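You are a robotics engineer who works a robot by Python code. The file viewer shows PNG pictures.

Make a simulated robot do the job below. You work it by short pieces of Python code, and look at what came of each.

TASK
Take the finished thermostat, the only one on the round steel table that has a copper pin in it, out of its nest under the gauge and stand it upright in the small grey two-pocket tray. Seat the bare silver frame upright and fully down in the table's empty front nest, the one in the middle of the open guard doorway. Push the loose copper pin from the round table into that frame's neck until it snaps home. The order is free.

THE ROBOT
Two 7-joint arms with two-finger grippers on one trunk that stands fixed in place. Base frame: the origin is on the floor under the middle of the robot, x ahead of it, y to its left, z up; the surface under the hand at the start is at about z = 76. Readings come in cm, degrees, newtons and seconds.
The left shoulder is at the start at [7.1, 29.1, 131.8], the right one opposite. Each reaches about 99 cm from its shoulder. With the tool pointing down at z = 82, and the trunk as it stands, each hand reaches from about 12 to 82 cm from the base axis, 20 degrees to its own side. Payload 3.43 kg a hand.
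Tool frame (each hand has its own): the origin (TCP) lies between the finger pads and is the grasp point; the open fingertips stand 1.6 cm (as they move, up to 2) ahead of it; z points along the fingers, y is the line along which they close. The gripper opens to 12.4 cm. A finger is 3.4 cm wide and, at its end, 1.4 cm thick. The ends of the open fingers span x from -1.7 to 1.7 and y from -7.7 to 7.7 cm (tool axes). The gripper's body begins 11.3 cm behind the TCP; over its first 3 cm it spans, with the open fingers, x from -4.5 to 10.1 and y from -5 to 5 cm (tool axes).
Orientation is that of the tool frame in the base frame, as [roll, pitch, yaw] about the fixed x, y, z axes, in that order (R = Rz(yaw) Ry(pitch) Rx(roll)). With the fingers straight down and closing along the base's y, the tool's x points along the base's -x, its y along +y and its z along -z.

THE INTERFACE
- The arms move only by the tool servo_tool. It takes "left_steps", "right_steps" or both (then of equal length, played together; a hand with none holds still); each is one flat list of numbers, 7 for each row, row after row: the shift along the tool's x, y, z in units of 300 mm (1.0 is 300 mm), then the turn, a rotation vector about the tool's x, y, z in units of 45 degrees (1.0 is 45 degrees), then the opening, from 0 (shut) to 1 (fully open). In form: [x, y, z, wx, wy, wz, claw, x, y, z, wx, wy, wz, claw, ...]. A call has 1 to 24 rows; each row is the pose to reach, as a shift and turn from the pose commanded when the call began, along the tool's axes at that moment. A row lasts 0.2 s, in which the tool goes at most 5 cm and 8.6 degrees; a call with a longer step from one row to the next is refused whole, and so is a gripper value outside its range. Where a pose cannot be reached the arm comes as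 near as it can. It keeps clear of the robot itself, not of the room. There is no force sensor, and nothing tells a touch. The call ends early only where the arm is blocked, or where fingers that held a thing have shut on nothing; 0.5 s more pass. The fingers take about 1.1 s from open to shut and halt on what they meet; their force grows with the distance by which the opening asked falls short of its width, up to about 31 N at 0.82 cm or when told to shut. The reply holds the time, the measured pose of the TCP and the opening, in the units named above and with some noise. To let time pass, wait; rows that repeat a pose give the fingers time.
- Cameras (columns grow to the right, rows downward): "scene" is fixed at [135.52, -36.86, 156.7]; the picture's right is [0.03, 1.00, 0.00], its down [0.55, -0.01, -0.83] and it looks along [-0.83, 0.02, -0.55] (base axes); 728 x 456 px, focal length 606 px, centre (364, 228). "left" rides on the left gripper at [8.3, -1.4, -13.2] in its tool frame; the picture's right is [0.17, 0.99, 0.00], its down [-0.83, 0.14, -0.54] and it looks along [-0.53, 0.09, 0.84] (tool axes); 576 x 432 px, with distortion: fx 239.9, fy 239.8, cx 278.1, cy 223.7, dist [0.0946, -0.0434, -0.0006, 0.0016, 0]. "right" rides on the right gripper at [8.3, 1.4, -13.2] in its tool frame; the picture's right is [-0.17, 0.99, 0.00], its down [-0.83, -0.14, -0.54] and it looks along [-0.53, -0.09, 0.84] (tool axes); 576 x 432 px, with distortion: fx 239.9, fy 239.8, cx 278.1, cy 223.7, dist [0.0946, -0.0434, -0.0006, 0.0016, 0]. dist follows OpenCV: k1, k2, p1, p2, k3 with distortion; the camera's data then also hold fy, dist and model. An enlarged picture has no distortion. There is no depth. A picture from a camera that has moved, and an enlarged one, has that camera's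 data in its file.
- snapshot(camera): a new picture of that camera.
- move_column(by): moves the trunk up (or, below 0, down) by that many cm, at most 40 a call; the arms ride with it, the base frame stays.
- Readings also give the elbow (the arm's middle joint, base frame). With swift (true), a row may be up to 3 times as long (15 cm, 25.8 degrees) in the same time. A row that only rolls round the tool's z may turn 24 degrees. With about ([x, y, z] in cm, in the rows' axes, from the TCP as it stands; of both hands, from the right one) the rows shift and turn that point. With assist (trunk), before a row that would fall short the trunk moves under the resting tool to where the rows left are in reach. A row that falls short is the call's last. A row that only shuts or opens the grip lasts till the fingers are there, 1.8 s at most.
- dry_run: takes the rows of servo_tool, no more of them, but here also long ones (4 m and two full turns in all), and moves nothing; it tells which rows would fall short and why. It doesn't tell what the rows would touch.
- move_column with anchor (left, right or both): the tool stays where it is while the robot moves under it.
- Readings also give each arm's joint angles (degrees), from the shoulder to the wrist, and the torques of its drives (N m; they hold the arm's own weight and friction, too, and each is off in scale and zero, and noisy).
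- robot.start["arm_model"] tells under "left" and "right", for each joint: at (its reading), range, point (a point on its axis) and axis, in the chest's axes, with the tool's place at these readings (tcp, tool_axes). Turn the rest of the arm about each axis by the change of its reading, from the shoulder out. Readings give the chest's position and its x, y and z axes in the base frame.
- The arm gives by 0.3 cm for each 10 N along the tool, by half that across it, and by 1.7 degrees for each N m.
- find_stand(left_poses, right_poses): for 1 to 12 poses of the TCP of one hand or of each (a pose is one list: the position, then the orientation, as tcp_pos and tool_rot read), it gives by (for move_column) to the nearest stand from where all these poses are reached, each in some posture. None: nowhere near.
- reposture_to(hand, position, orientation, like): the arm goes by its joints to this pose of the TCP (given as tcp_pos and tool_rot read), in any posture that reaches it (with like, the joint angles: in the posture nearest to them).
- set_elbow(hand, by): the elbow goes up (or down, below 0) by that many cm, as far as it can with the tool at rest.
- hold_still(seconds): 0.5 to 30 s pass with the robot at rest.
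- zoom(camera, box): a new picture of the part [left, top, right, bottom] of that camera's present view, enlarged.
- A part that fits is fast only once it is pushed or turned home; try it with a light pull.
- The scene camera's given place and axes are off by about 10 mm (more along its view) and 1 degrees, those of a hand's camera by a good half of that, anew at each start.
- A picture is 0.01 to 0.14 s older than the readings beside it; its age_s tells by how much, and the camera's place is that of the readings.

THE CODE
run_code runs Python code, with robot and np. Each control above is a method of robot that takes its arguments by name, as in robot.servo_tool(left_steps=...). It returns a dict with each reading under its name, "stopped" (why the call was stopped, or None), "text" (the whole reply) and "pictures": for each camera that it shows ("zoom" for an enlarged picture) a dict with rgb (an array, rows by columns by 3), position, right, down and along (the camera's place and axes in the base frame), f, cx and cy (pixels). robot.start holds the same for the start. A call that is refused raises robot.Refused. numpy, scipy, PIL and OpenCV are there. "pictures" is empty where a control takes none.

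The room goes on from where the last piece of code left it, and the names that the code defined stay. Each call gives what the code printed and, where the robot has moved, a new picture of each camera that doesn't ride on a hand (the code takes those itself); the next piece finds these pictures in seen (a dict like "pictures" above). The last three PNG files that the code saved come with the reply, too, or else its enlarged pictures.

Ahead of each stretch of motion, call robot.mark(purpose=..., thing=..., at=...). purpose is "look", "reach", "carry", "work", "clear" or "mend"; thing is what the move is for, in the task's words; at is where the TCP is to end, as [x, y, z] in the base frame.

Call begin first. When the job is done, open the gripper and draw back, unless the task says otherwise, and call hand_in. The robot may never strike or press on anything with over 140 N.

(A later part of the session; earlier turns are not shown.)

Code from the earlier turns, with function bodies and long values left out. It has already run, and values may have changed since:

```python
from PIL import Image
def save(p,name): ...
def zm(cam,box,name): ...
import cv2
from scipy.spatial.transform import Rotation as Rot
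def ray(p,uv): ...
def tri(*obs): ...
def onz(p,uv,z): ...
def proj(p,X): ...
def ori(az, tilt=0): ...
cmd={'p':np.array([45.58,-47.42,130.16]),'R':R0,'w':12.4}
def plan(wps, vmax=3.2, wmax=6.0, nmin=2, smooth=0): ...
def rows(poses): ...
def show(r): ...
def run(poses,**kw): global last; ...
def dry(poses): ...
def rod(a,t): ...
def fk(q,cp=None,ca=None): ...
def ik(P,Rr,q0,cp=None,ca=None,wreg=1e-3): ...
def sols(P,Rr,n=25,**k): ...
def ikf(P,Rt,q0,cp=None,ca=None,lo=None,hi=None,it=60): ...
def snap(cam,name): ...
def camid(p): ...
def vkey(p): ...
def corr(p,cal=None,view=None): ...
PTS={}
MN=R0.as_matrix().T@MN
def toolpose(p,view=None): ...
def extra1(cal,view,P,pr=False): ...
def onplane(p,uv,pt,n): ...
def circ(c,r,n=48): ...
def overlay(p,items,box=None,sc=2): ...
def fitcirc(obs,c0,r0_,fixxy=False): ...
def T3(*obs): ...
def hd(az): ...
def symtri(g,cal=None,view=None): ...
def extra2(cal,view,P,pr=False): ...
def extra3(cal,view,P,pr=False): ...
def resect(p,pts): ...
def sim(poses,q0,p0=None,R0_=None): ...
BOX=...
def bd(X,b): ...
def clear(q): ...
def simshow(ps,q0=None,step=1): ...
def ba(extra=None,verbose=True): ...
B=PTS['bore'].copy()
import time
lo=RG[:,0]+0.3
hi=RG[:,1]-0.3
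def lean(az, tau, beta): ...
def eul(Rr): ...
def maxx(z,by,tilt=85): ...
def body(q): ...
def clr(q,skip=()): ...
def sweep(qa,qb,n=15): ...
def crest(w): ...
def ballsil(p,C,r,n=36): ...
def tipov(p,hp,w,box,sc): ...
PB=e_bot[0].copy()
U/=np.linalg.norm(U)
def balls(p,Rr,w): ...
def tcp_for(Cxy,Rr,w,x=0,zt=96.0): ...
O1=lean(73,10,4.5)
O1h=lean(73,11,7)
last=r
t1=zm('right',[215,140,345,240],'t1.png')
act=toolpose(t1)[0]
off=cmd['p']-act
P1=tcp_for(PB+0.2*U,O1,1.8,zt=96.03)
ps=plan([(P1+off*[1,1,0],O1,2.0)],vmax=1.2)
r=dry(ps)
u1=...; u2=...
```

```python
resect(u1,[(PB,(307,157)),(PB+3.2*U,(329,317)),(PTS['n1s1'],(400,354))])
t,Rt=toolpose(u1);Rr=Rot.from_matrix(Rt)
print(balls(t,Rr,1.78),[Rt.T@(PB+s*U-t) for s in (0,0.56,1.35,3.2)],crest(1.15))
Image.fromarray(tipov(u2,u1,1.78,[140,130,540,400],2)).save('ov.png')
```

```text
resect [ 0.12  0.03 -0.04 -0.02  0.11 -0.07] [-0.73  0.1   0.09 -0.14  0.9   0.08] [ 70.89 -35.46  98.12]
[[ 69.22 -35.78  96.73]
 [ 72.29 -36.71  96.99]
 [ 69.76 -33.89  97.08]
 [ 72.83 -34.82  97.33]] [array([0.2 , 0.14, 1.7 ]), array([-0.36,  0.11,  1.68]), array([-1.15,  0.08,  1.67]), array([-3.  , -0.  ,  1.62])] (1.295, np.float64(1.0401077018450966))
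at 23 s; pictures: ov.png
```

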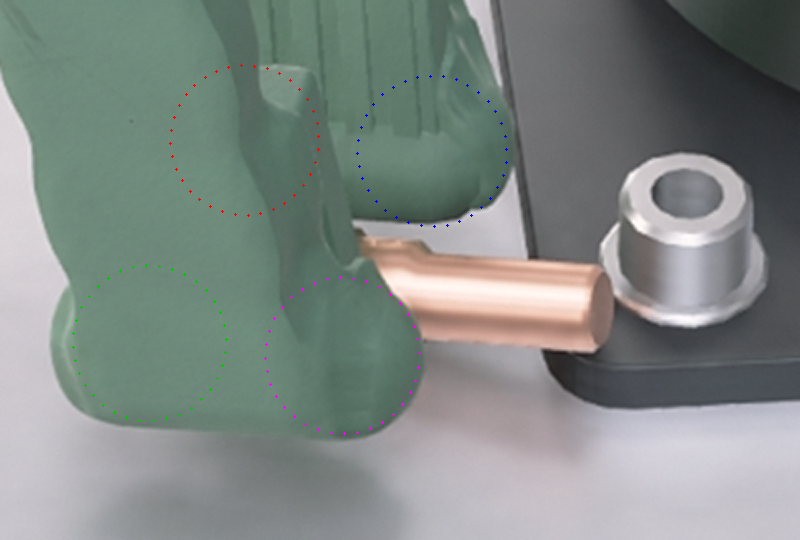

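```python
Pc=cmd['p']+O1.apply([0,0.11,0])*[1,1,0]+0.15*hd(72)
robot.mark(purpose='mend',thing='loose copper pin',at=Pc.tolist())
run([(Pc+[0,0,-0.06],O1,1.4),(Pc+[0,0,-0.14],O1,1.4),(Pc+[0,0,-0.14],O1,0.6)])
v1=zm('right',[222,175,318,270],'v1.png'); v2=zm('scene',[320,285,400,345],'v2.png'); print(toolpose(v1)[0],proj(corr(v1),PB),proj(corr(v1),PB+3.2*U),proj(corr(v1),PTS['n1s1']))
```

```text
t 24.3 stop None pos [70.91, -35.33, 98.12] rot [-175.2, 9.7, -106.1] w 0.9 
  q [-39.2, 146.6, 51.4, 74.2, -57.1, 25.2, 60.7] tau [26.67, 4.76, 6.4, -4.72, -0.08, 0.16, -0.26] elbow [40.09, -48.4, 136.58] chest [6.48, 0.05, 127.62]
[ 70.74 -35.35  98.02] [295.07 159.66] [319.49 319.83] [391.52 357.21]
at 24 s; pictures: scene, v1.png, v2.png
```

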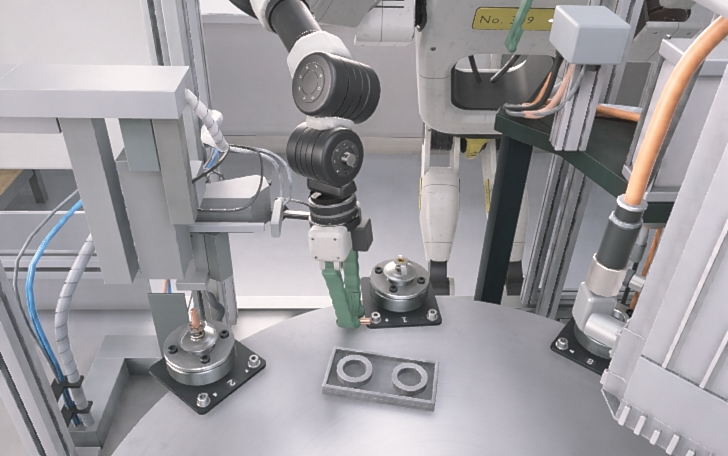

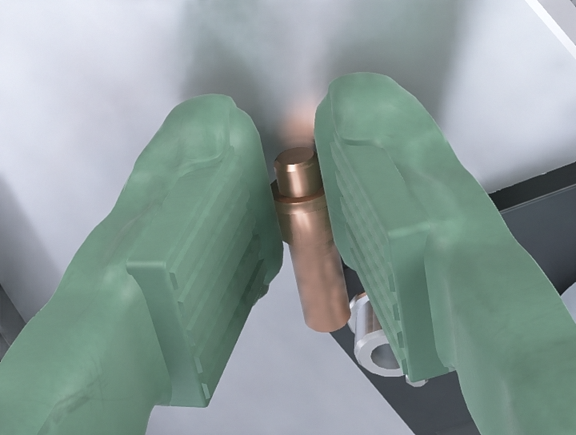

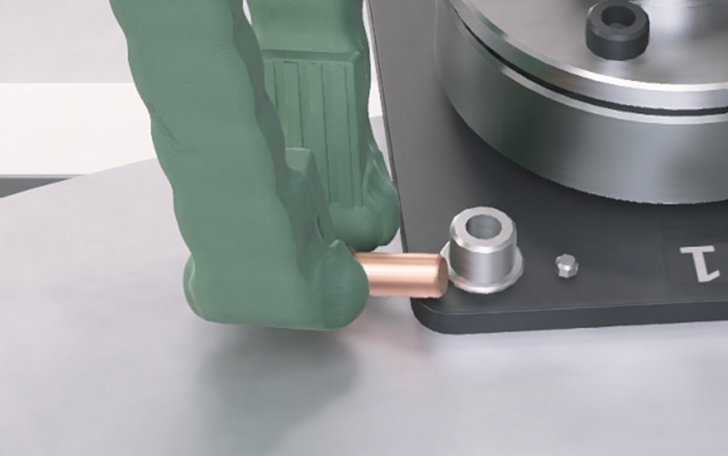

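```python
qc=np.array(last['right_joint angles'])
for P in ([70.8,-36.4,97.7],[71.5,-36.4,97.7]):
  for az in (35,25,15):
    s=''
    for tau in (0,2,4,6,8):
        q,e=ikf(np.array(P),lean(az,tau,0).as_matrix(),qc,lo=lo,hi=hi,it=120); s+=f' {tau}:{e:4.1f}'
    print(P,az,s)
for tilt in (95,100,105):
    s=''
    for az in (10,20,30,40,50):
        q,e=ikf(np.array([64.2,-28.2,105.0]),ori(az,tilt).as_matrix(),qc,lo=lo,hi=hi,it=150); s+=f' {az}:{e:4.1f}{fk(q)[2][3].round(0)}'
    print(tilt,s)
cl=np.array([-0.22,0,1.57])   # collar in the tool frame
C0=cmd['p']+O1.apply(cl);print(C0)
def via(C,Rr,w): return (np.array(C)-Rr.apply(cl),Rr,w)
wps=[via(C0+[-0.4,-1.1,0.04],lean(66,10,4.5),0.6),via([69.8,-36.8,C0[2]+0.04],lean(46,10,2.5),0.6),via([69.1,-37.1,C0[2]+0.02],lean(20,8,0),0.6)]
ps=plan(wps,vmax=0.8,wmax=6.5)
for p,Rr,w in ps:print(p+Rr.apply(cl),balls(p,Rr,0.9)[:,2].min(),balls(p,Rr,0.9)[:,1].max())
simshow(ps,step=3);dry(ps);
```

```text
[70.8, -36.4, 97.7] 35  0: 2.2 2: 1.4 4: 0.6 6: 0.0 8: 0.0
[70.8, -36.4, 97.7] 25  0: 2.2 2: 1.4 4: 0.6 6: 0.0 8: 0.0
[70.8, -36.4, 97.7] 15  0: 2.2 2: 1.4 4: 0.6 6: 0.0 8: 0.0
[71.5, -36.4, 97.7] 35  0: 2.6 2: 1.8 4: 1.1 6: 0.3 8: 0.0
[71.5, -36.4, 97.7] 25  0: 2.6 2: 1.8 4: 1.0 6: 0.3 8: 0.0
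[71.5, -36.4, 97.7] 15  0: 2.6 2: 1.8 4: 1.0 6: 0.3 8: 0.0
95  10: 2.0[ 34. -57. 122.] 20: 0.0[ 32. -59. 122.] 30: 0.0[ 28. -62. 122.] 40: 0.0[ 27. -63. 123.] 50: 0.0[ 27. -63. 123.]
100  10: 3.6[ 34. -57. 122.] 20: 0.9[ 34. -57. 122.] 30: 0.0[ 32. -59. 122.] 40: 0.0[ 30. -61. 122.] 50: 0.0[ 29. -61. 122.]
105  10: 5.2[ 34. -58. 122.] 20: 2.7[ 34. -58. 122.] 30: 0.7[ 34. -57. 121.] 40: 0.0[ 33. -58. 122.] 50: 0.0[ 33. -58. 122.]
[ 71.1  -34.82  96.49]
[ 71.03 -35.04  96.5 ] 96.74576996919951 -34.019423562379366
[ 70.83 -35.63  96.53] 96.76890793661103 -34.56008091260355
[ 70.56 -36.11  96.53] 96.78151968116477 -34.961740254614476
[ 70.26 -36.45  96.53] 96.7926553440508 -35.22627654521493
[ 69.98 -36.69  96.53] 96.80707139232985 -35.409763669209276
[ 69.75 -36.82  96.53] 96.82286924991666 -35.49772623523668
[ 69.56 -36.91  96.53] 96.83969449401856 -35.558660374389945
[ 69.38 -36.99  96.52] 96.85767292049265 -35.6249816169539
[ 69.22 -37.05  96.52] 96.87642091238963 -35.69403145640009
[ 69.13 -37.09  96.51] 96.89076451085646 -35.74588736459518
[ 69.1  -37.1   96.51] 96.89556965664303 -35.76293420616895
[ 70.8 -35.5  98. ] [-39. 146.  52.  74. -57.  25.  62.] 0.0 [ 40.  -48.3 136.9] [('cab', 4.1), ('house', 6.8), ('table', 8.5)]
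[ 69.9 -36.8  98. ] [-39. 143.  54.  78. -60.  20.  76.] 0.01 [ 39.1 -50.  136.5] [('cab', 3.8), ('house', 7.2), ('table', 8.6)]
[ 69.2 -37.2  98. ] [-40. 142.  57.  79. -63.  17.  94.] 0.01 [ 38.9 -50.5 136. ] [('cab', 4.6), ('house', 7.9), ('table', 8.6)]
[ 68.7 -37.2  98. ] [-41. 143.  60.  79. -67.  15. 111.] 0.0 [ 39.2 -50.2 135.6] [('cab', 5.1), ('house', 8.3), ('table', 8.7)]
[ 68.7 -37.2  98. ] [-42. 143.  60.  79. -67.  15. 112.] 0.0 [ 39.3 -50.2 135.6] [('cab', 5.2), ('house', 8.3), ('table', 8.7)]
every row is in reach
at 24 s; pictures: scene
```

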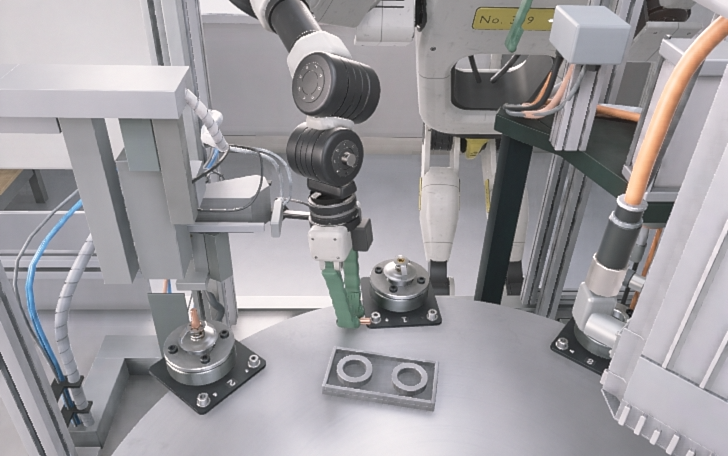

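```python
robot.mark(purpose='mend',thing='loose copper pin',at=ps[-1][0].tolist())
run(ps)
w1=zm('right',[222,175,318,270],'w1.png'); w2=zm('scene',[300,280,390,340],'w2.png'); r7=snap('right','r7.png'); print(toolpose(w1)[0],cmd['p'])
```

```text
t 27.0 stop None pos [68.76, -37.23, 98.25] rot [-179.8, 8.0, -160.2] w 0.9 
  q [-40.8, 143.0, 58.7, 79.0, -66.3, 15.7, 113.0] tau [25.66, 4.96, 6.84, -3.93, -0.46, 0.04, -0.13] elbow [39.57, -50.23, 136.12] chest [6.47, 0.09, 127.62]
[ 68.77 -37.14  98.13] [ 68.69 -37.25  98.04]
at 27 s; pictures: scene, w1.png, w2.png, r7.png
```

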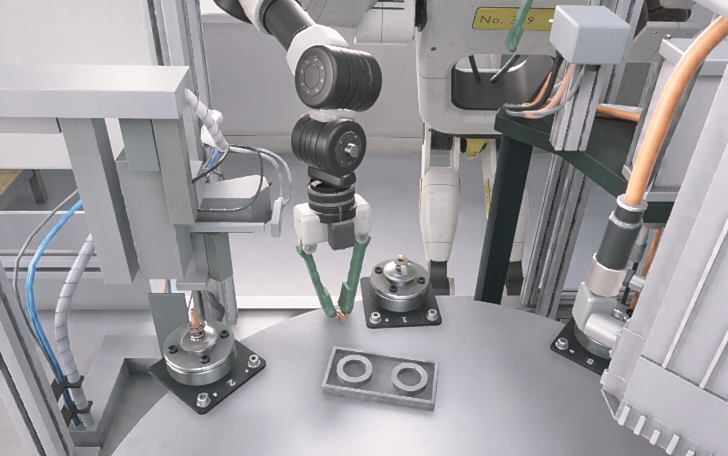

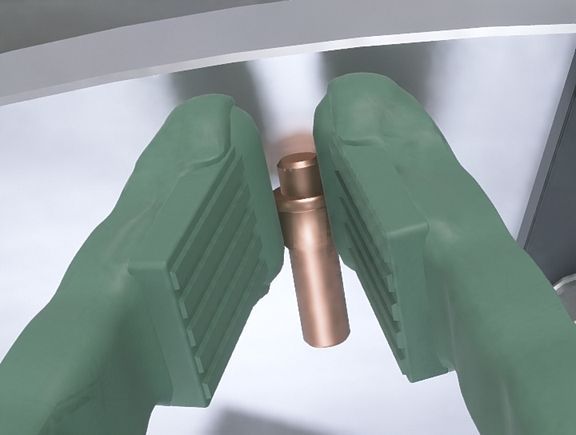

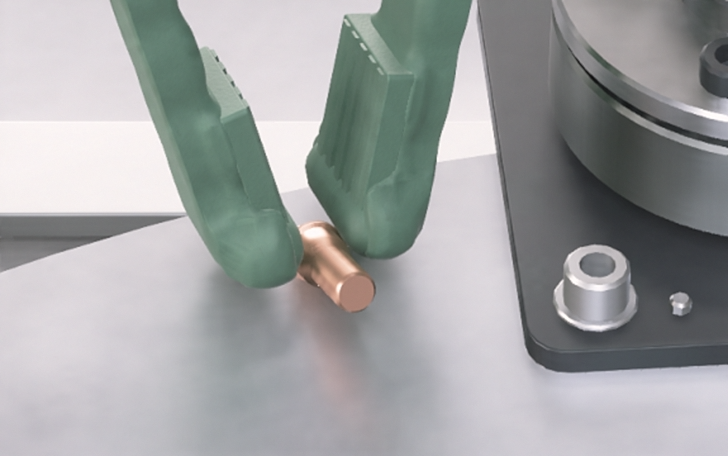

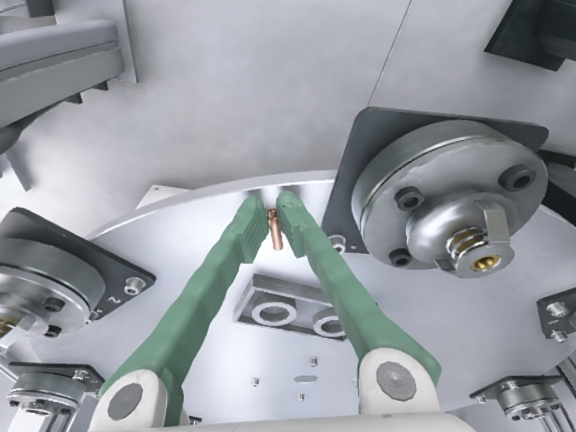

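```python
a=T3((w1,(327,333)),(w2,(357,292)));print('top end',a)
o,d=ray(corr(w1),(297,160));ts=np.linspace(14,20,600);X=o+ts[:,None]*d;e=np.abs(np.linalg.norm(X-a[0],axis=1)-3.2);print('bottom',X[np.argmin(e[:450])])
robot.mark(purpose='mend',thing='loose copper pin',at=cmd['p'].tolist())
run([(cmd['p'].copy(),cmd['R'],1.5)])
x1=zm('right',[222,175,318,270],'x1.png'); x2=zm('scene',[300,280,390,340],'x2.png'); x3=zm('right',[310,160,540,300],'x3.png');print(toolpose(x1)[0],[(n,proj(corr(x3),PTS[n])) for n in ('n1s1','n1b1','n1b2','n1b4','bore')])
```

```text
top end (array([ 71.59, -36.14,  97.53]), [0.01, 0.01])
bottom [ 68.7  -37.17  96.62]
t 27.5 stop None pos [68.65, -37.31, 98.03] rot [-179.9, 8.1, -160.3] w 1.5 
  q [-40.9, 143.0, 58.7, 79.2, -66.2, 15.6, 113.1] tau [26.18, 4.26, 8.34, -3.79, 0.21, -0.21, -0.2] elbow [39.5, -50.16, 135.91] chest [6.5, 0.03, 127.61]
[ 68.65 -37.13  98.05] [('n1s1', array([ 72.7 , 271.88])), ('n1b1', array([261.72, 148.44])), ('n1b2', array([534.99,  94.99])), ('n1b4', array([239.31, 301.4 ])), ('bore', array([446.36, 301.25]))]
at 28 s; pictures: scene, x1.png, x2.png, x3.png
```

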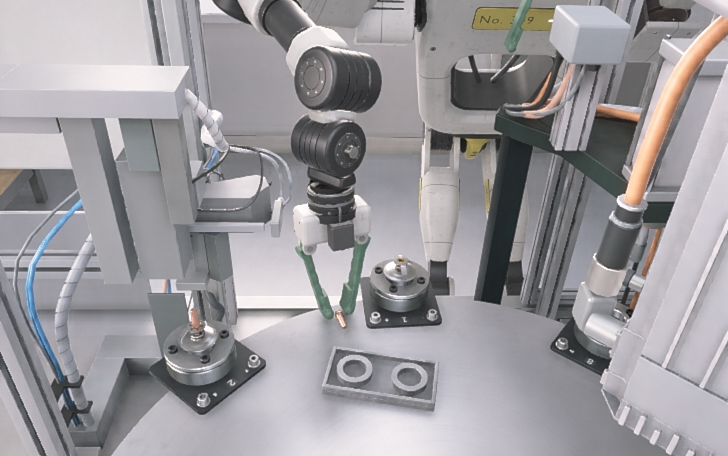

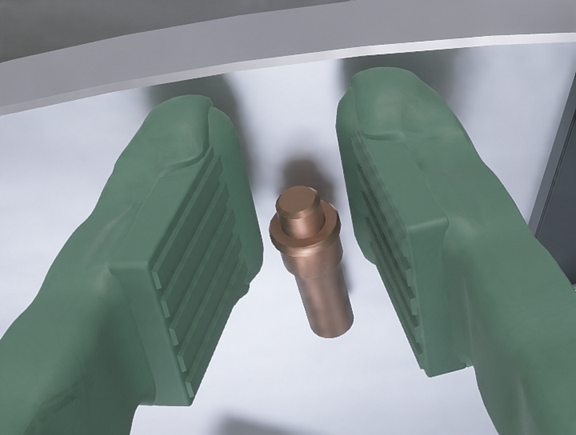

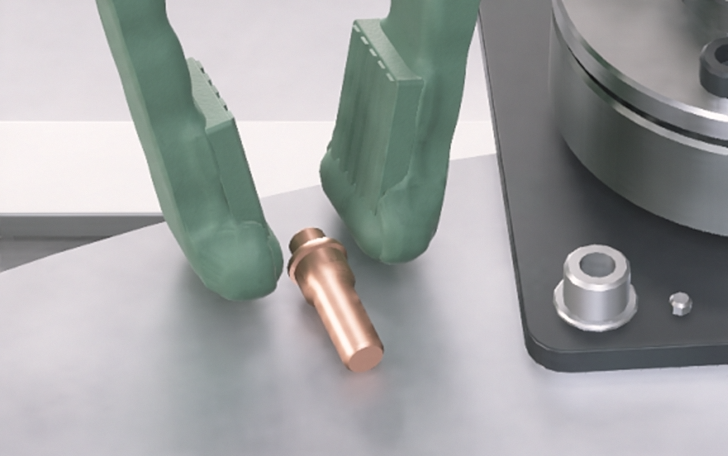

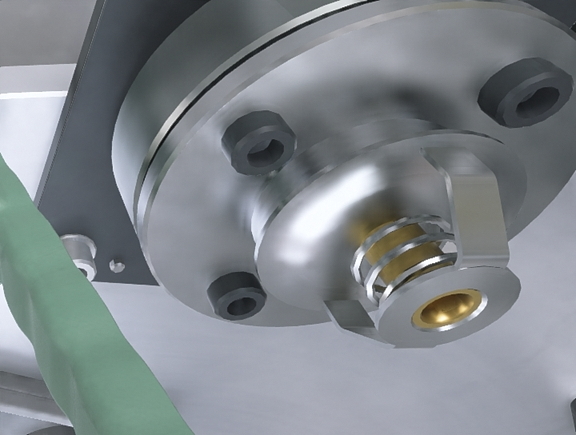

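```python
time.sleep(1.5)
y1=zm('right',[222,175,318,270],'y1.png'); y2=zm('scene',[300,280,390,340],'y2.png'); y3=zm('right',[310,160,540,300],'y3.png');print(toolpose(y1)[0],vkey(y1)==vkey(x1))
resect(x3,[(PTS['n1b1'],(264,151)),(PTS['n1b2'],(537,101)),(PTS['n1b4'],(241,304)),(PTS['bore'],(449,309))])
print(T3((x1,(332,321)),(x2,(366,358))),T3((x1,(297,198)),(x2,(306,243))))
```

```text
[ 68.64 -37.12  98.05] False
resect [-0.03 -0.07  0.02 -0.01  0.   -0.14] [-0.15  1.96  0.85 -0.68 -0.38  1.3  -0.47 -2.28] [ 68.61 -37.16  97.99]
(array([ 72.21, -35.92,  96.43]), [0.03, 0.03]) (array([ 69.27, -37.06,  96.65]), [0.03, 0.03])
at 28 s; pictures: y1.png, y2.png, y3.png
```

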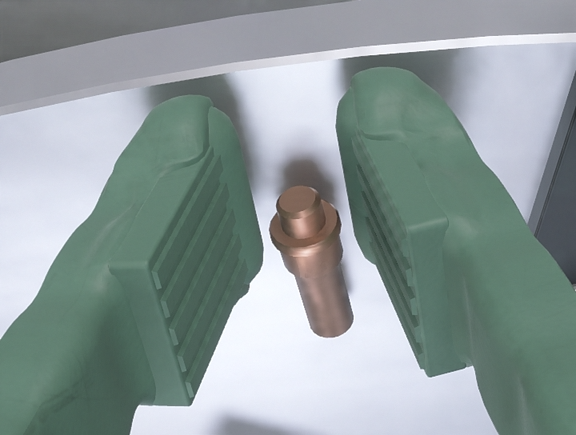

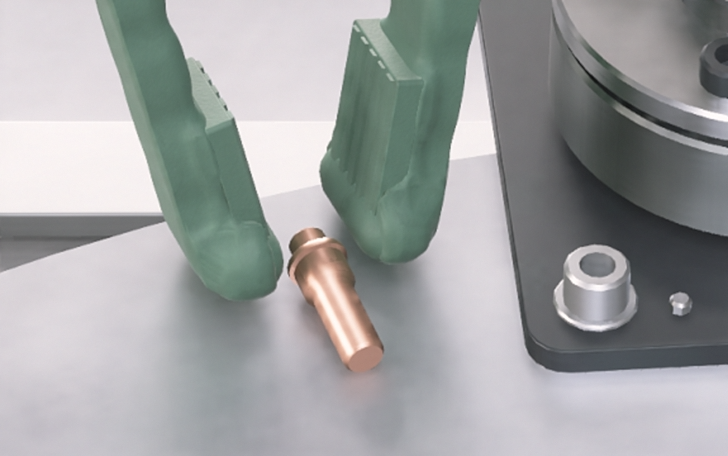

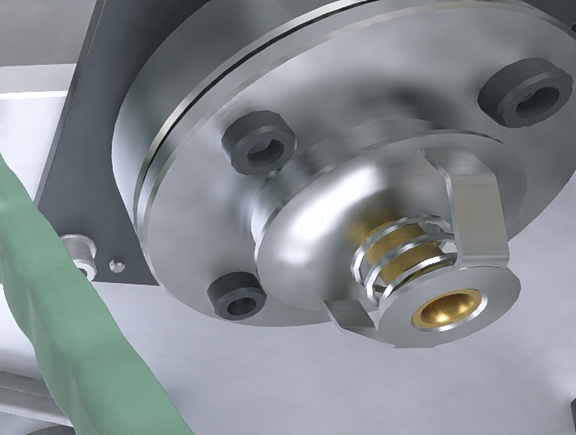

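```python
PB=np.array([69.26,-37.06,96.65]);U=np.array([72.21,-35.92,96.43])-PB;U/=np.linalg.norm(U)
O2=lean(21.2,8.5,0)
P3=tcp_for(PB+1.87*U,O2,0.8,x=1,zt=96.02);print(P3,tcp_for(PB+1.87*U,O2,1.5,x=1,zt=96.02))
off=cmd['p']-toolpose(x3)[0];print(off)
P3c=P3+[0.12,-0.05,0.0]
ps=plan([((cmd['p']+P3c)/2+[0,0,0.12],O2,1.5),(P3c+[0,0,0.08],O2,1.5)],vmax=1.3)
r=dry(ps+[(P3c-[0,0,.1],O2,1)])
if 'every row' in r['text']:
    robot.mark(purpose='mend',thing='loose copper pin',at=P3.tolist())
    run(ps); z1=zm('right',[222,150,318,250],'z1.png'); z2=zm('scene',[300,285,390,345],'z2.png'); z3=zm('right',[300,110,530,260],'z3.png');print(toolpose(z1)[0],proj(corr(z1),PB),proj(corr(z1),PB+3.17*U),[(n,proj(corr(z3),PTS[n])) for n in ('n1s1','n1b1','n1b2','n1b4','bore')])
```

```text
[ 71.78 -36.08  97.88] [ 71.77 -36.09  97.95]
[ 0.08 -0.09  0.05]
every row is in reach
t 29.1 stop None pos [71.93, -36.07, 98.03] rot [-180.0, 8.4, -158.9] w 1.5 
  q [-47.5, 146.7, 68.6, 67.4, -72.6, 13.4, 104.4] tau [29.29, 3.45, 7.77, -2.84, 0.12, -0.24, -0.19] elbow [41.56, -47.53, 132.87] chest [6.49, 0.05, 127.59]
[ 71.88 -36.23  97.91] [276.03 128.67] [311.37 282.27] [('n1s1', array([109.13, 308.46])), ('n1b1', array([355.47, 110.43])), ('n1b2', array([692.22,  41.6 ])), ('n1b4', array([307.31, 324.34])), ('bore', array([581.11, 290.5 ]))]
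at 29 s; pictures: scene, z1.png, z2.png, z3.png
```

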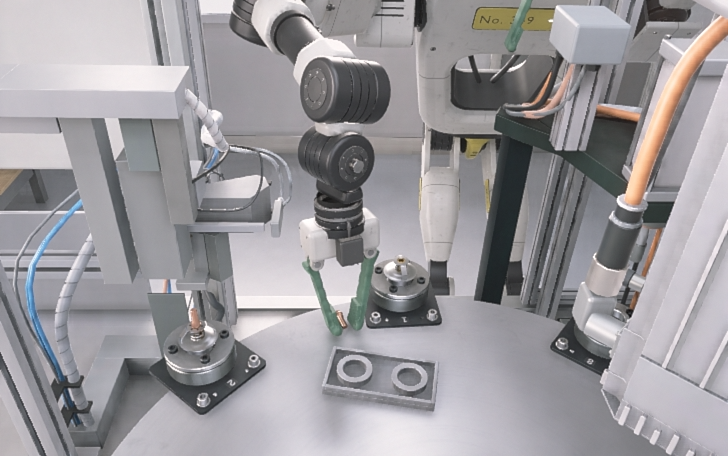

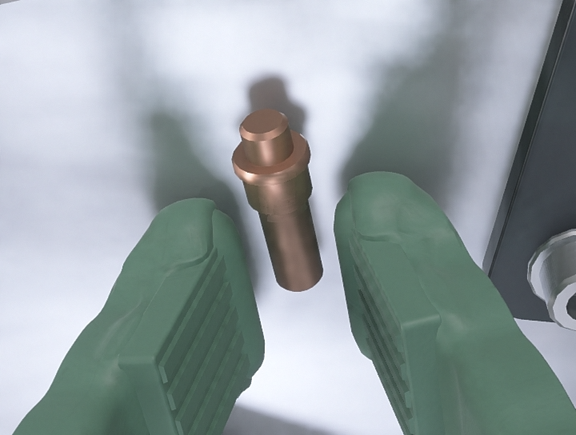

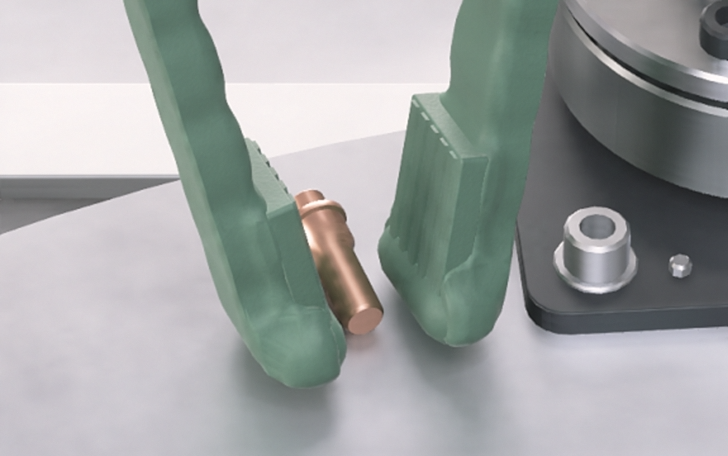

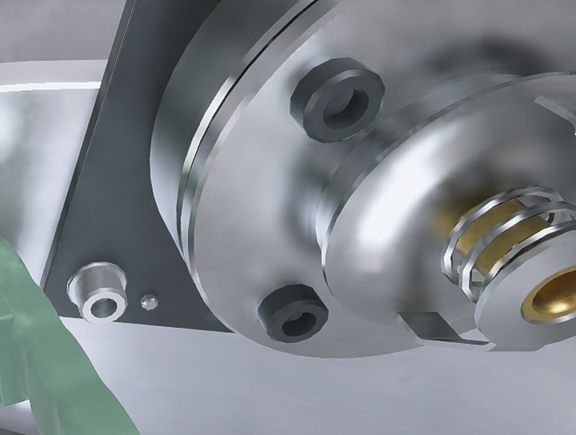

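```python
resect(z3,[(PTS['n1s1'],(104,307)),(PTS['n1b1'],(345,109)),(PTS['n1b4'],(299,324))])
print(vkey(z1)==vkey(z3))
A_=T3((z1,(262,124)),(z2,(306,204)));B_=T3((z1,(301,277)),(z2,(365,320)));print(A_,B_)
t,Rt=toolpose(z3);print(balls(t,Rot.from_matrix(Rt),1.5),Rt.T@(A_[0]-t),Rt.T@(B_[0]-t),crest(0.8))
```

```text
resect [ 0.13  0.03 -0.04  0.    0.04 -0.01] [-0.62  0.43  0.24  0.55  0.45 -0.99] [ 71.85 -36.09  97.96]
True
(array([ 69.23, -37.11,  96.64]), [0.02, 0.02]) (array([ 72.17, -35.96,  96.39]), [0.0, 0.0])
[[ 70.54 -35.02  96.74]
 [ 71.6  -37.76  96.75]
 [ 72.39 -34.31  97.04]
 [ 73.45 -37.05  97.04]] [ 2.97 -0.01  0.89] [-0.11  0.    1.61] (1.12, np.float64(1.0005545717227164))
at 29 s; pictures: none, as the robot has not moved
```

```python
WG=0.35
def fixw(ps,w): return [(p,Rr,w) for p,Rr,_ in ps]
Pg=cmd['p']+[0,0,-0.1]
robot.mark(purpose='mend',thing='loose copper pin',at=Pg.tolist())
run([(Pg,O2,1.5),(Pg,O2,WG)])
A1=zm('right',[222,150,318,250],'A1.png'); A2=zm('scene',[300,285,390,345],'A2.png')
```

```text
t 30.0 stop None pos [71.92, -36.09, 98.02] rot [-180.0, 8.4, -158.9] w 0.74 
  q [-47.5, 146.7, 68.6, 67.5, -72.6, 13.4, 104.4] tau [28.73, 4.45, 8.05, -3.63, 0.22, -0.13, -0.19] elbow [41.47, -47.7, 132.93] chest [6.49, 0.04, 127.58]
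at 30 s; pictures: scene, A1.png, A2.png
```

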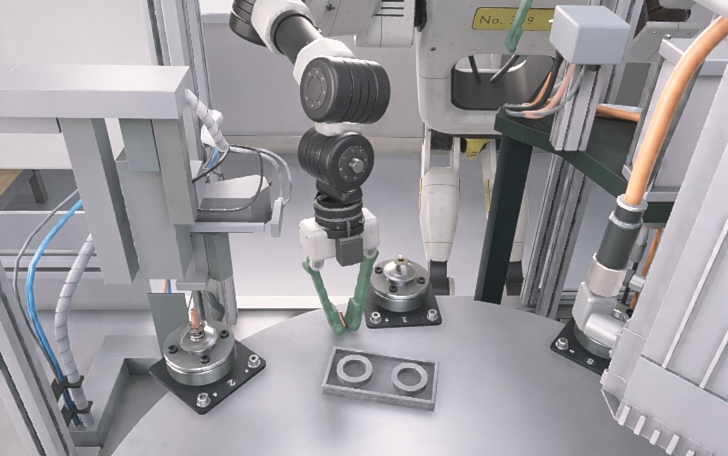

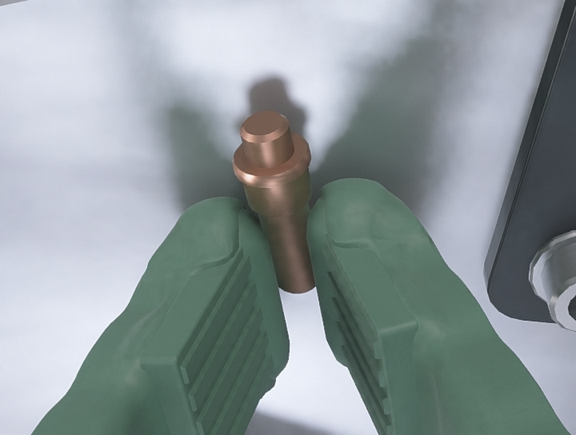

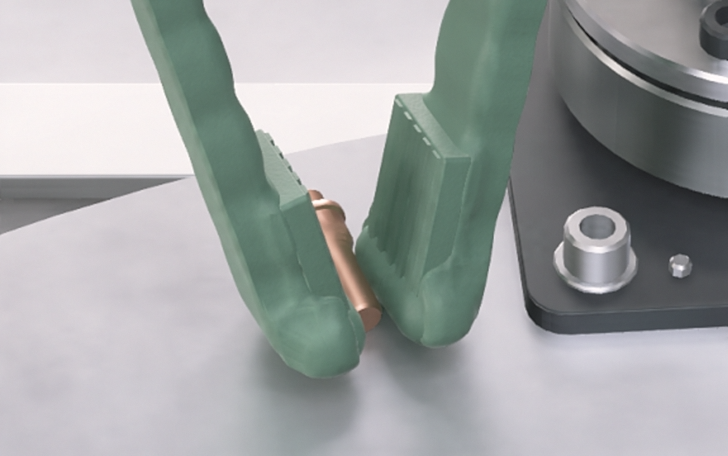

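```python
robot.mark(purpose='mend',thing='loose copper pin',at=(Pg+[-0.2,0,1.0]).tolist())
run([(Pg+np.array([-0.2,0,1.0])*s,O2,WG) for s in (0.15,0.4,0.65,0.88,1.0)])
B1=zm('right',[222,150,318,250],'B1.png'); B2=zm('scene',[300,285,390,345],'B2.png')
Image.fromarray(np.hstack([cv2.resize(np.asarray(p['rgb'])[90:320,200:360],None,fx=4,fy=4,interpolation=cv2.INTER_CUBIC) for p in (A1,B1)])).save('cmp.png')
```

```text
t 31.4 stop None pos [71.77, -36.33, 99.0] rot [-179.9, 8.5, -158.9] w 0.74 
  q [-44.7, 146.6, 65.9, 69.1, -71.8, 15.3, 105.8] tau [28.12, 3.83, 7.63, -4.07, 0.09, -0.01, -0.22] elbow [40.98, -47.85, 134.2] chest [6.52, -0.12, 127.32]
at 31 s; pictures: scene, B1.png, B2.png, cmp.png
```

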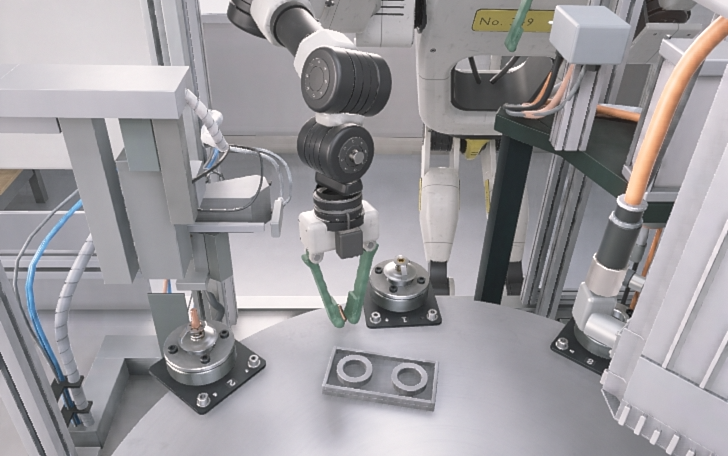

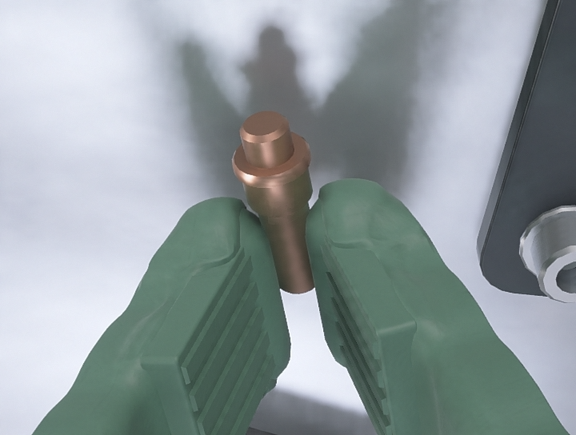

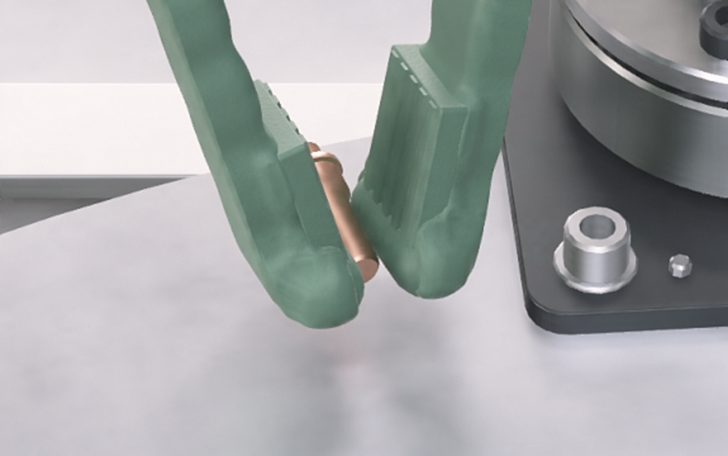

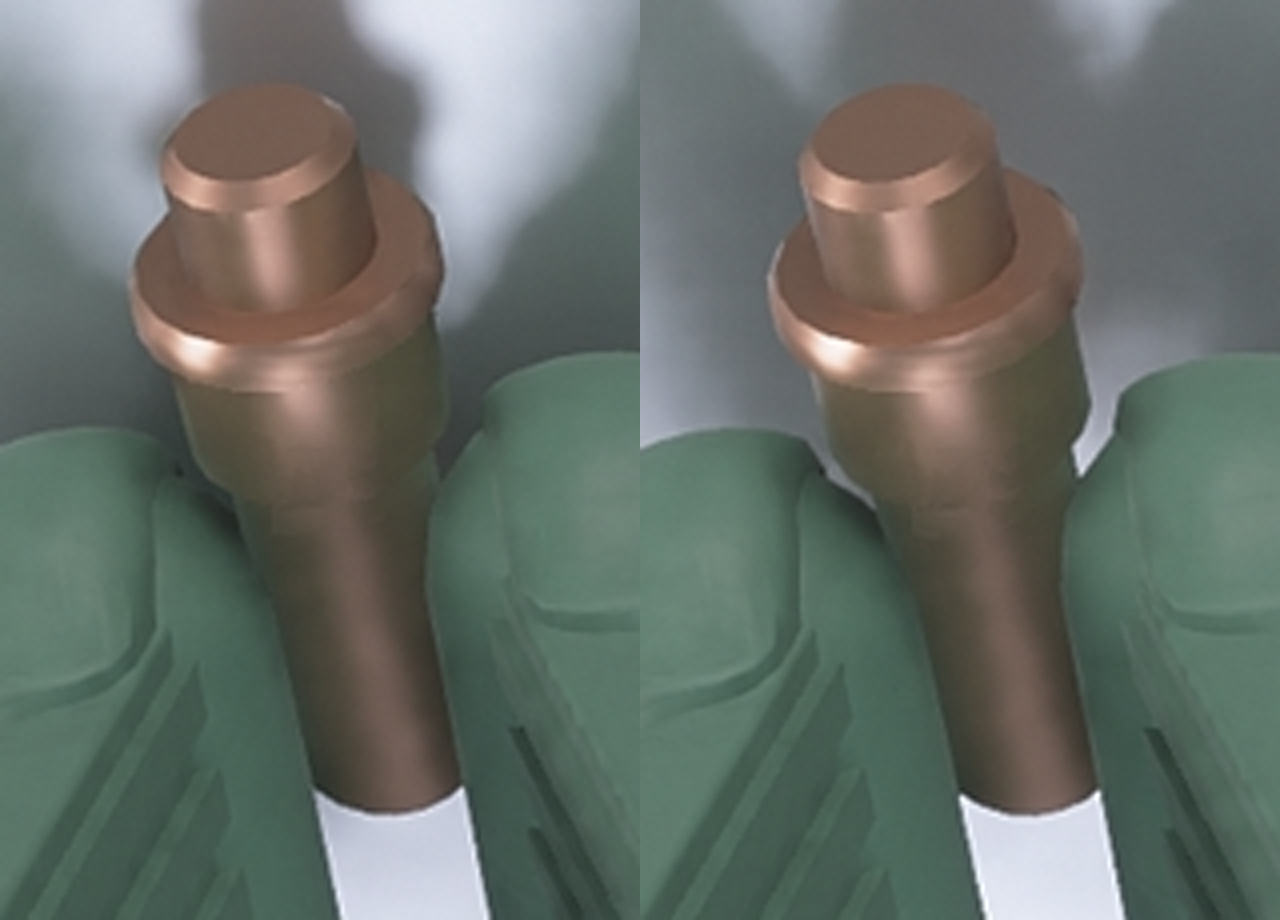

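```python
CP=np.array([6.49,0.04,127.59])
pb_t=np.array([2.97,0,0.89]);pt_t=np.array([-0.11,0,1.61])
CAMP=np.array([[8.3,1.4,-13.2]])+np.array([a*2.2*MN[:,0]+b*2.2*MN[:,1]-c*2.5*MN[:,2] for a in (1,-1) for b in (1,-1) for c in (0,1)])
BODY=np.array([[x,y,z] for x in (-2.3,2.3) for y in (-5,0,5) for z in (-11.3,-15.5)]+[[-4.5,y,z] for y in (-1.8,1.8) for z in (-11.8,-15.8)]+[[5,1,-15],[5,1,-17]]+[[3.2*np.cos(a),3.2*np.sin(a),z] for a in np.arange(0,6.2,.8) for z in (-17,-21)])
def cyl(X,c,r,z0,z1):
    return np.hypot(np.maximum(0,np.linalg.norm(X[:,:2]-c,axis=1)-r),np.maximum(0,np.maximum(z0-X[:,2],X[:,2]-z1))).min()
def handclr(p,Rr):
    X=p+Rr.apply(np.r_[CAMP,BODY])
    d={'table':cyl(X,[104.66,-25.3],39.9,93,96.02),'n1':cyl(X,[65.06,-27.75],4.5,96,100.6),'fr':cyl(X,[65.06,-27.75],2.6,96,106),'n1p':bd(X,([59.3,-34,96],[72.3,-22,96.7])),'n2':cyl(X,[78.7,-55],4.5,96,100.6),'n2p':cyl(X,[79,-54.6],8,96,97.6)}
    for k in ('gpost','house','block','post','base','plat'):d[k]=bd(X,BOX[k])
    d['cab']=bd(X,([70.5,-46,116.5],[73,-42.5,123]))
    return [(k,round(float(d[k]),1)) for k in sorted(d,key=d.get)[:3]]
for azI in (38,42,46):
    OI=ori(azI,103.2);HP=B+[0,0,0.6]-OI.apply(pb_t)
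    ps=fixw(plan([([71.3,-36,103.5],ori(23,28),WG),([70.3,-34.5,106.5],ori(30,60),WG),([66.8,-31,107.4],ori(azI-2,92),WG),(HP+[0.3,-0.3,0.8],ori(azI,102),WG),(HP,OI,WG)],vmax=2.0,wmax=7.0),WG)
    print(azI,HP,len(ps));dry(ps+[(HP-[0,0,d],OI,WG) for d in (1.06,1.5,2.0)])
    if azI==42:
        simshow(ps+[(HP-[0,0,d],OI,WG) for d in (1.06,1.5,2.0)],step=2)
        for p,Rr,w in ps[::2]:print(handclr(p,Rr),p+Rr.apply(pb_t))
```

```text
38 [ 63.8  -28.64 106.3 ] 17
every row is in reach
42 [ 63.87 -28.73 106.3 ] 17
every row is in reach
[ 71.7 -36.1  99.3] [-45. 145.  67.  72. -70.  14. 107.] 0.01 [ 40.5 -48.8 134.4] [('cab', 5.3), ('house', 7.6), ('post', 9.9)]
[ 71.4 -36.1 102.4] [-43. 134.  71.  86. -63.   6. 110.] 0.0 [ 36.2 -54.5 134.4] [('cab', 5.2), ('post', 7.5), ('brk2', 7.6)]
[ 71.1 -35.8 104.4] [-44. 124.  73.  99. -53.  -3. 109.] 0.0 [ 31.4 -59.3 132.6] [('cab', 6.4), ('btn', 6.4), ('post', 6.6)]
[ 70.8 -35.2 105.8] [-48. 115.  75. 107. -38.  -8. 102.] 0.0 [ 27.  -62.6 129.9] [('btn', 6.2), ('post', 6.3), ('ctl', 6.5)]
[ 70.2 -34.4 106.6] [-55. 109.  74. 111. -18.  -9.  92.] 0.0 [ 23.4 -64.5 127.2] [('post', 6.2), ('btn', 6.5), ('ctl', 6.7)]
[ 69.2 -33.3 107.1] [-64. 106.  73. 112.   3.  -4.  83.] 0.0 [ 21.5 -65.3 125. ] [('post', 6.2), ('btn', 6.6), ('ctl', 6.8)]
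[ 67.6 -31.7 107.4] [-66. 108.  62. 110.  27.   4.  78.] 0.0 [ 22.5 -64.8 123.7] [('table', 5.1), ('btn', 6.9), ('brk', 6.9)]
[ 64.9 -29.6 107.3] [-66. 116.  46. 106.  56.   7.  76.] 0.0 [ 26.6 -62.8 122.6] [('table', 3.9), ('btn', 7.1), ('ctl', 7.9)]
[ 63.9 -28.7 106.3] [-66. 121.  37. 104.  68.   6.  76.] 0.02 [ 29.5 -61.  122. ] [('table', 4.3), ('btn', 6.4), ('ctl', 7.7)]
[ 63.9 -28.7 104.8] [-66. 125.  33. 101.  73.   5.  78.] 0.01 [ 31.2 -59.7 121.7] [('table', 4.3), ('btn', 6.2), ('ctl', 7.2)]
[ 63.9 -28.7 104.3] [-66. 126.  31. 100.  75.   4.  78.] 0.01 [ 31.8 -59.3 121.6] [('table', 4.3), ('btn', 6.4), ('ctl', 7.1)]
[('cab', 2.1), ('house', 3.2), ('fr', 4.9)] [ 69.1  -37.14  97.94]
[('cab', 0.7), ('house', 2.9), ('fr', 7.0)] [ 69.2  -36.98 100.46]
[('cab', 2.2), ('house', 3.8), ('fr', 8.2)] [ 69.38 -36.63 101.99]
[('cab', 3.9), ('house', 5.5), ('fr', 8.7)] [ 69.6  -35.83 102.95]
[('cab', 5.9), ('house', 7.4), ('fr', 8.8)] [ 69.68 -34.74 103.52]
[('n1p', 7.1), ('cab', 8.1), ('fr', 9.0)] [ 69.24 -33.23 103.96]
[('n1p', 4.9), ('n1', 8.5), ('table', 9.0)] [ 68.16 -31.25 104.36]
[('n1p', 3.3), ('n1', 7.2), ('table', 8.5)] [ 65.88 -28.65 104.48]
[('n1p', 3.6), ('n1', 6.9), ('table', 8.5)] [ 65.02 -27.69 103.61]
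46 [ 63.94 -28.8  106.3 ] 17
every row is in reach
at 31 s; pictures: scene
```

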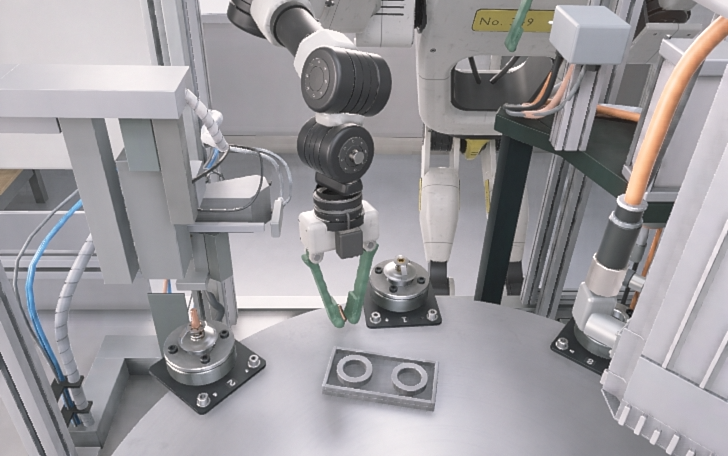

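```python
sc_=snap('scene','sc.png')
p,Rm,pts,axs=fk(last['right_joint angles'])
def ring(c,a,r):
    u=np.cross(a,[0.1,0.3,1]);u/=np.linalg.norm(u);v=np.cross(a,u);t=np.linspace(0,6.28,40);return c+r*(np.cos(t)[:,None]*u+np.sin(t)[:,None]*v)
Image.fromarray(overlay(sc_,[np.concatenate([np.linspace(pts[i],pts[i+1],30) for i in range(2,6)])]+[np.concatenate([ring(pts[i]+s*axs[i],axs[i],4) for s in (-4.5,4.5)]) for i in (3,4,5)],[150,0,450,220],4)).save('ov.png')
azI=39
OI=ori(azI,103.2);HP=B+[0,0,0.6]-OI.apply(pb_t)
ps=fixw(plan([([71,-34.8,102.5],ori(15,24),WG),([70.3,-31.5,106.3],ori(12,48),WG),([68.3,-28.8,107.4],ori(20,80),WG),(HP+[0.8,0,0.8],ori(azI-4,100),WG),(HP,OI,WG)],vmax=2.0,wmax=7.0),WG)
print(azI,HP,len(ps));dry(ps+[(HP-[0,0,d],OI,WG) for d in (1.06,1.5,2.0,2.4)])
simshow(ps+[(HP-[0,0,d],OI,WG) for d in (1.06,1.5,2.0)],step=2)
for p,Rr,w in ps[::2]:print(handclr(p,Rr),p+Rr.apply(pb_t))
```

```text
39 [ 63.82 -28.67 106.3 ] 17
every row is in reach
[ 71.6 -36.   99.3] [-45. 145.  67.  72. -71.  14. 108.] 0.01 [ 40.6 -48.7 134.4] [('cab', 5.5), ('house', 7.7), ('table', 9.9)]
[ 71.1 -35.1 102. ] [-43. 136.  71.  88. -65.   2. 119.] 0.0 [ 36.9 -53.8 134.4] [('cab', 7.0), ('post', 8.2), ('brk2', 8.3)]
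[ 70.7 -33.3 104.6] [-43. 128.  74. 103. -58. -12. 127.] 0.0 [ 33.6 -57.4 133.5] [('ctl', 7.2), ('btn', 7.7), ('brk2', 8.5)]
[ 70.3 -31.4 106.3] [-46. 123.  74. 115. -47. -27. 127.] 0.0 [ 31.1 -59.8 131.6] [('btn', 6.2), ('ctl', 7.4), ('brk2', 9.8)]
[ 69.6 -30.  107. ] [-54. 116.  73. 122. -22. -38. 110.] 0.0 [ 27.9 -62.2 127.9] [('btn', 7.1), ('ctl', 8.3), ('table', 10.3)]
[ 68.7 -28.9 107.4] [-66. 113.  71. 123.  13. -37.  82.] 0.0 [ 25.6 -63.4 124. ] [('table', 7.9), ('btn', 8.0), ('ctl', 9.3)]
[ 67.2 -28.7 107.4] [-66. 114.  56. 120.  41. -23.  68.] 0.0 [ 26.1 -63.1 123.1] [('table', 5.9), ('btn', 7.9), ('ctl', 9.5)]
[ 64.9 -28.7 107.1] [-66. 118.  44. 112.  60.  -5.  69.] 0.0 [ 27.7 -62.2 122.4] [('table', 5.0), ('btn', 7.3), ('ctl', 8.7)]
[ 63.8 -28.7 106.3] [-66. 122.  36. 106.  70.   2.  74.] 0.0 [ 29.8 -60.7 121.9] [('table', 4.8), ('btn', 6.3), ('ctl', 7.8)]
[ 63.8 -28.7 104.8] [-66. 125.  32. 103.  75.   1.  75.] 0.01 [ 31.5 -59.5 121.6] [('table', 4.8), ('btn', 6.3), ('ctl', 7.2)]
[ 63.8 -28.7 104.3] [-66. 127.  30. 102.  77.   0.  75.] 0.01 [ 32.1 -59.  121.5] [('table', 4.8), ('btn', 6.5), ('ctl', 7.0)]
[('cab', 2.3), ('house', 3.3), ('fr', 4.7)] [ 69.03 -37.    97.88]
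[('cab', 2.2), ('house', 4.4), ('fr', 5.9)] [ 68.75 -35.73 100.05]
[('cab', 4.7), ('fr', 6.8), ('house', 6.9)] [ 68.81 -33.78 102.17]
[('fr', 6.8), ('cab', 7.7), ('n1', 9.2)] [ 69.01 -31.69 103.52]
[('fr', 6.4), ('n1', 7.6), ('n1p', 8.0)] [ 69.04 -30.06 103.97]
[('n1p', 5.2), ('fr', 6.4), ('n1', 6.6)] [ 68.81 -28.86 104.28]
[('n1p', 3.3), ('n1', 6.6), ('fr', 7.4)] [ 67.87 -28.4  104.37]
[('n1p', 3.0), ('n1', 6.6), ('fr', 8.4)] [ 66.   -27.92 104.35]
[('n1p', 3.7), ('n1', 6.9), ('fr', 8.7)] [ 65.02 -27.69 103.61]
at 31 s; pictures: scene, sc.png, ov.png
```

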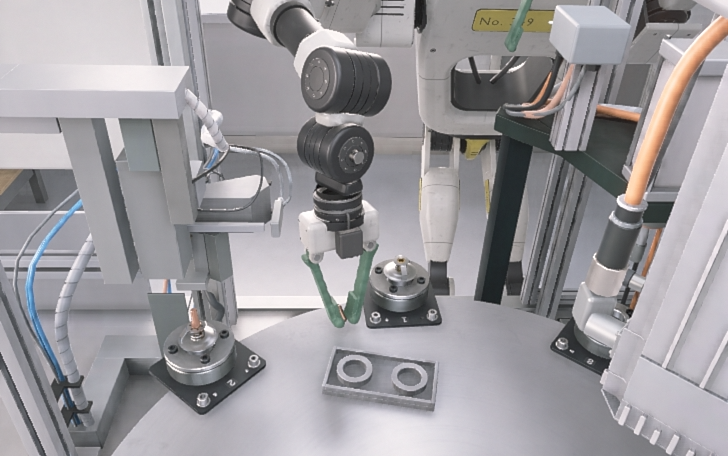

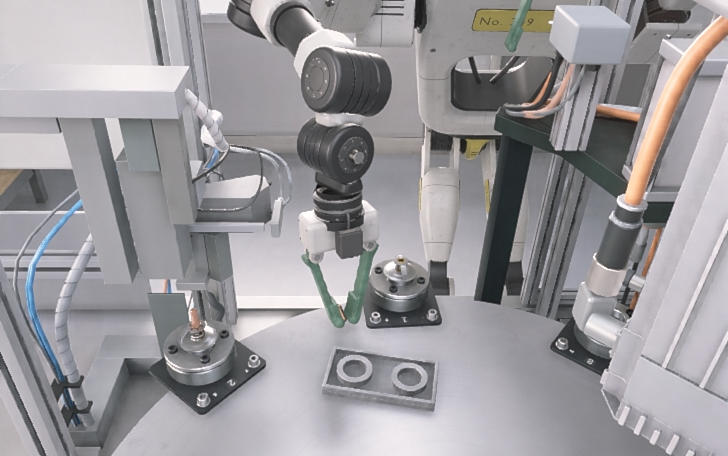

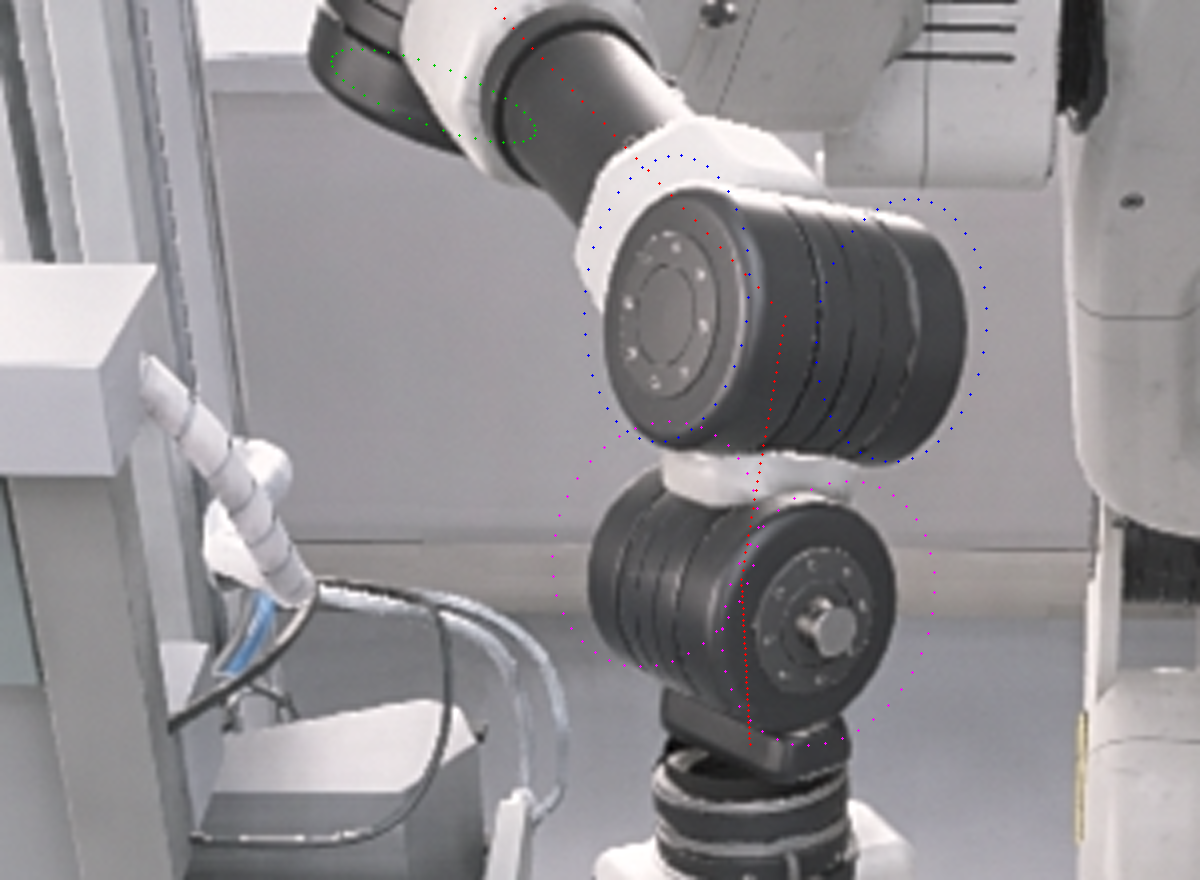

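```python
robot.mark(purpose='carry',thing='loose copper pin',at=HP.tolist())
r=run(ps)
C1=zm('right',[222,150,318,250],'C1.png'); C2=zm('scene',[360,220,440,280],'C2.png'); C3=snap('left','C3.png'); print(toolpose(C1)[0],cmd['p'],eul(cmd['R']),proj(corr(C1),B),proj(corr(C2),B))
```

```text
t 35.4 stop None pos [63.84, -28.76, 106.21] rot [-1.1, 76.8, 37.9] w 0.7 
  q [-66.7, 121.4, 37.6, 106.1, 69.1, 2.7, 73.2] tau [18.15, 0.62, 7.69, 1.23, 2.22, 0.21, -0.2] elbow [29.55, -61.01, 121.9] chest [6.45, -0.08, 127.71]
[ 63.81 -28.65 106.13] [ 63.82 -28.67 106.3 ] [1.5902773407317584e-14, 76.79999999999998, 39.000000000000014] [257.73 100.67] [372.52 305.06]
at 35 s; pictures: scene, C1.png, C2.png, C3.png
```

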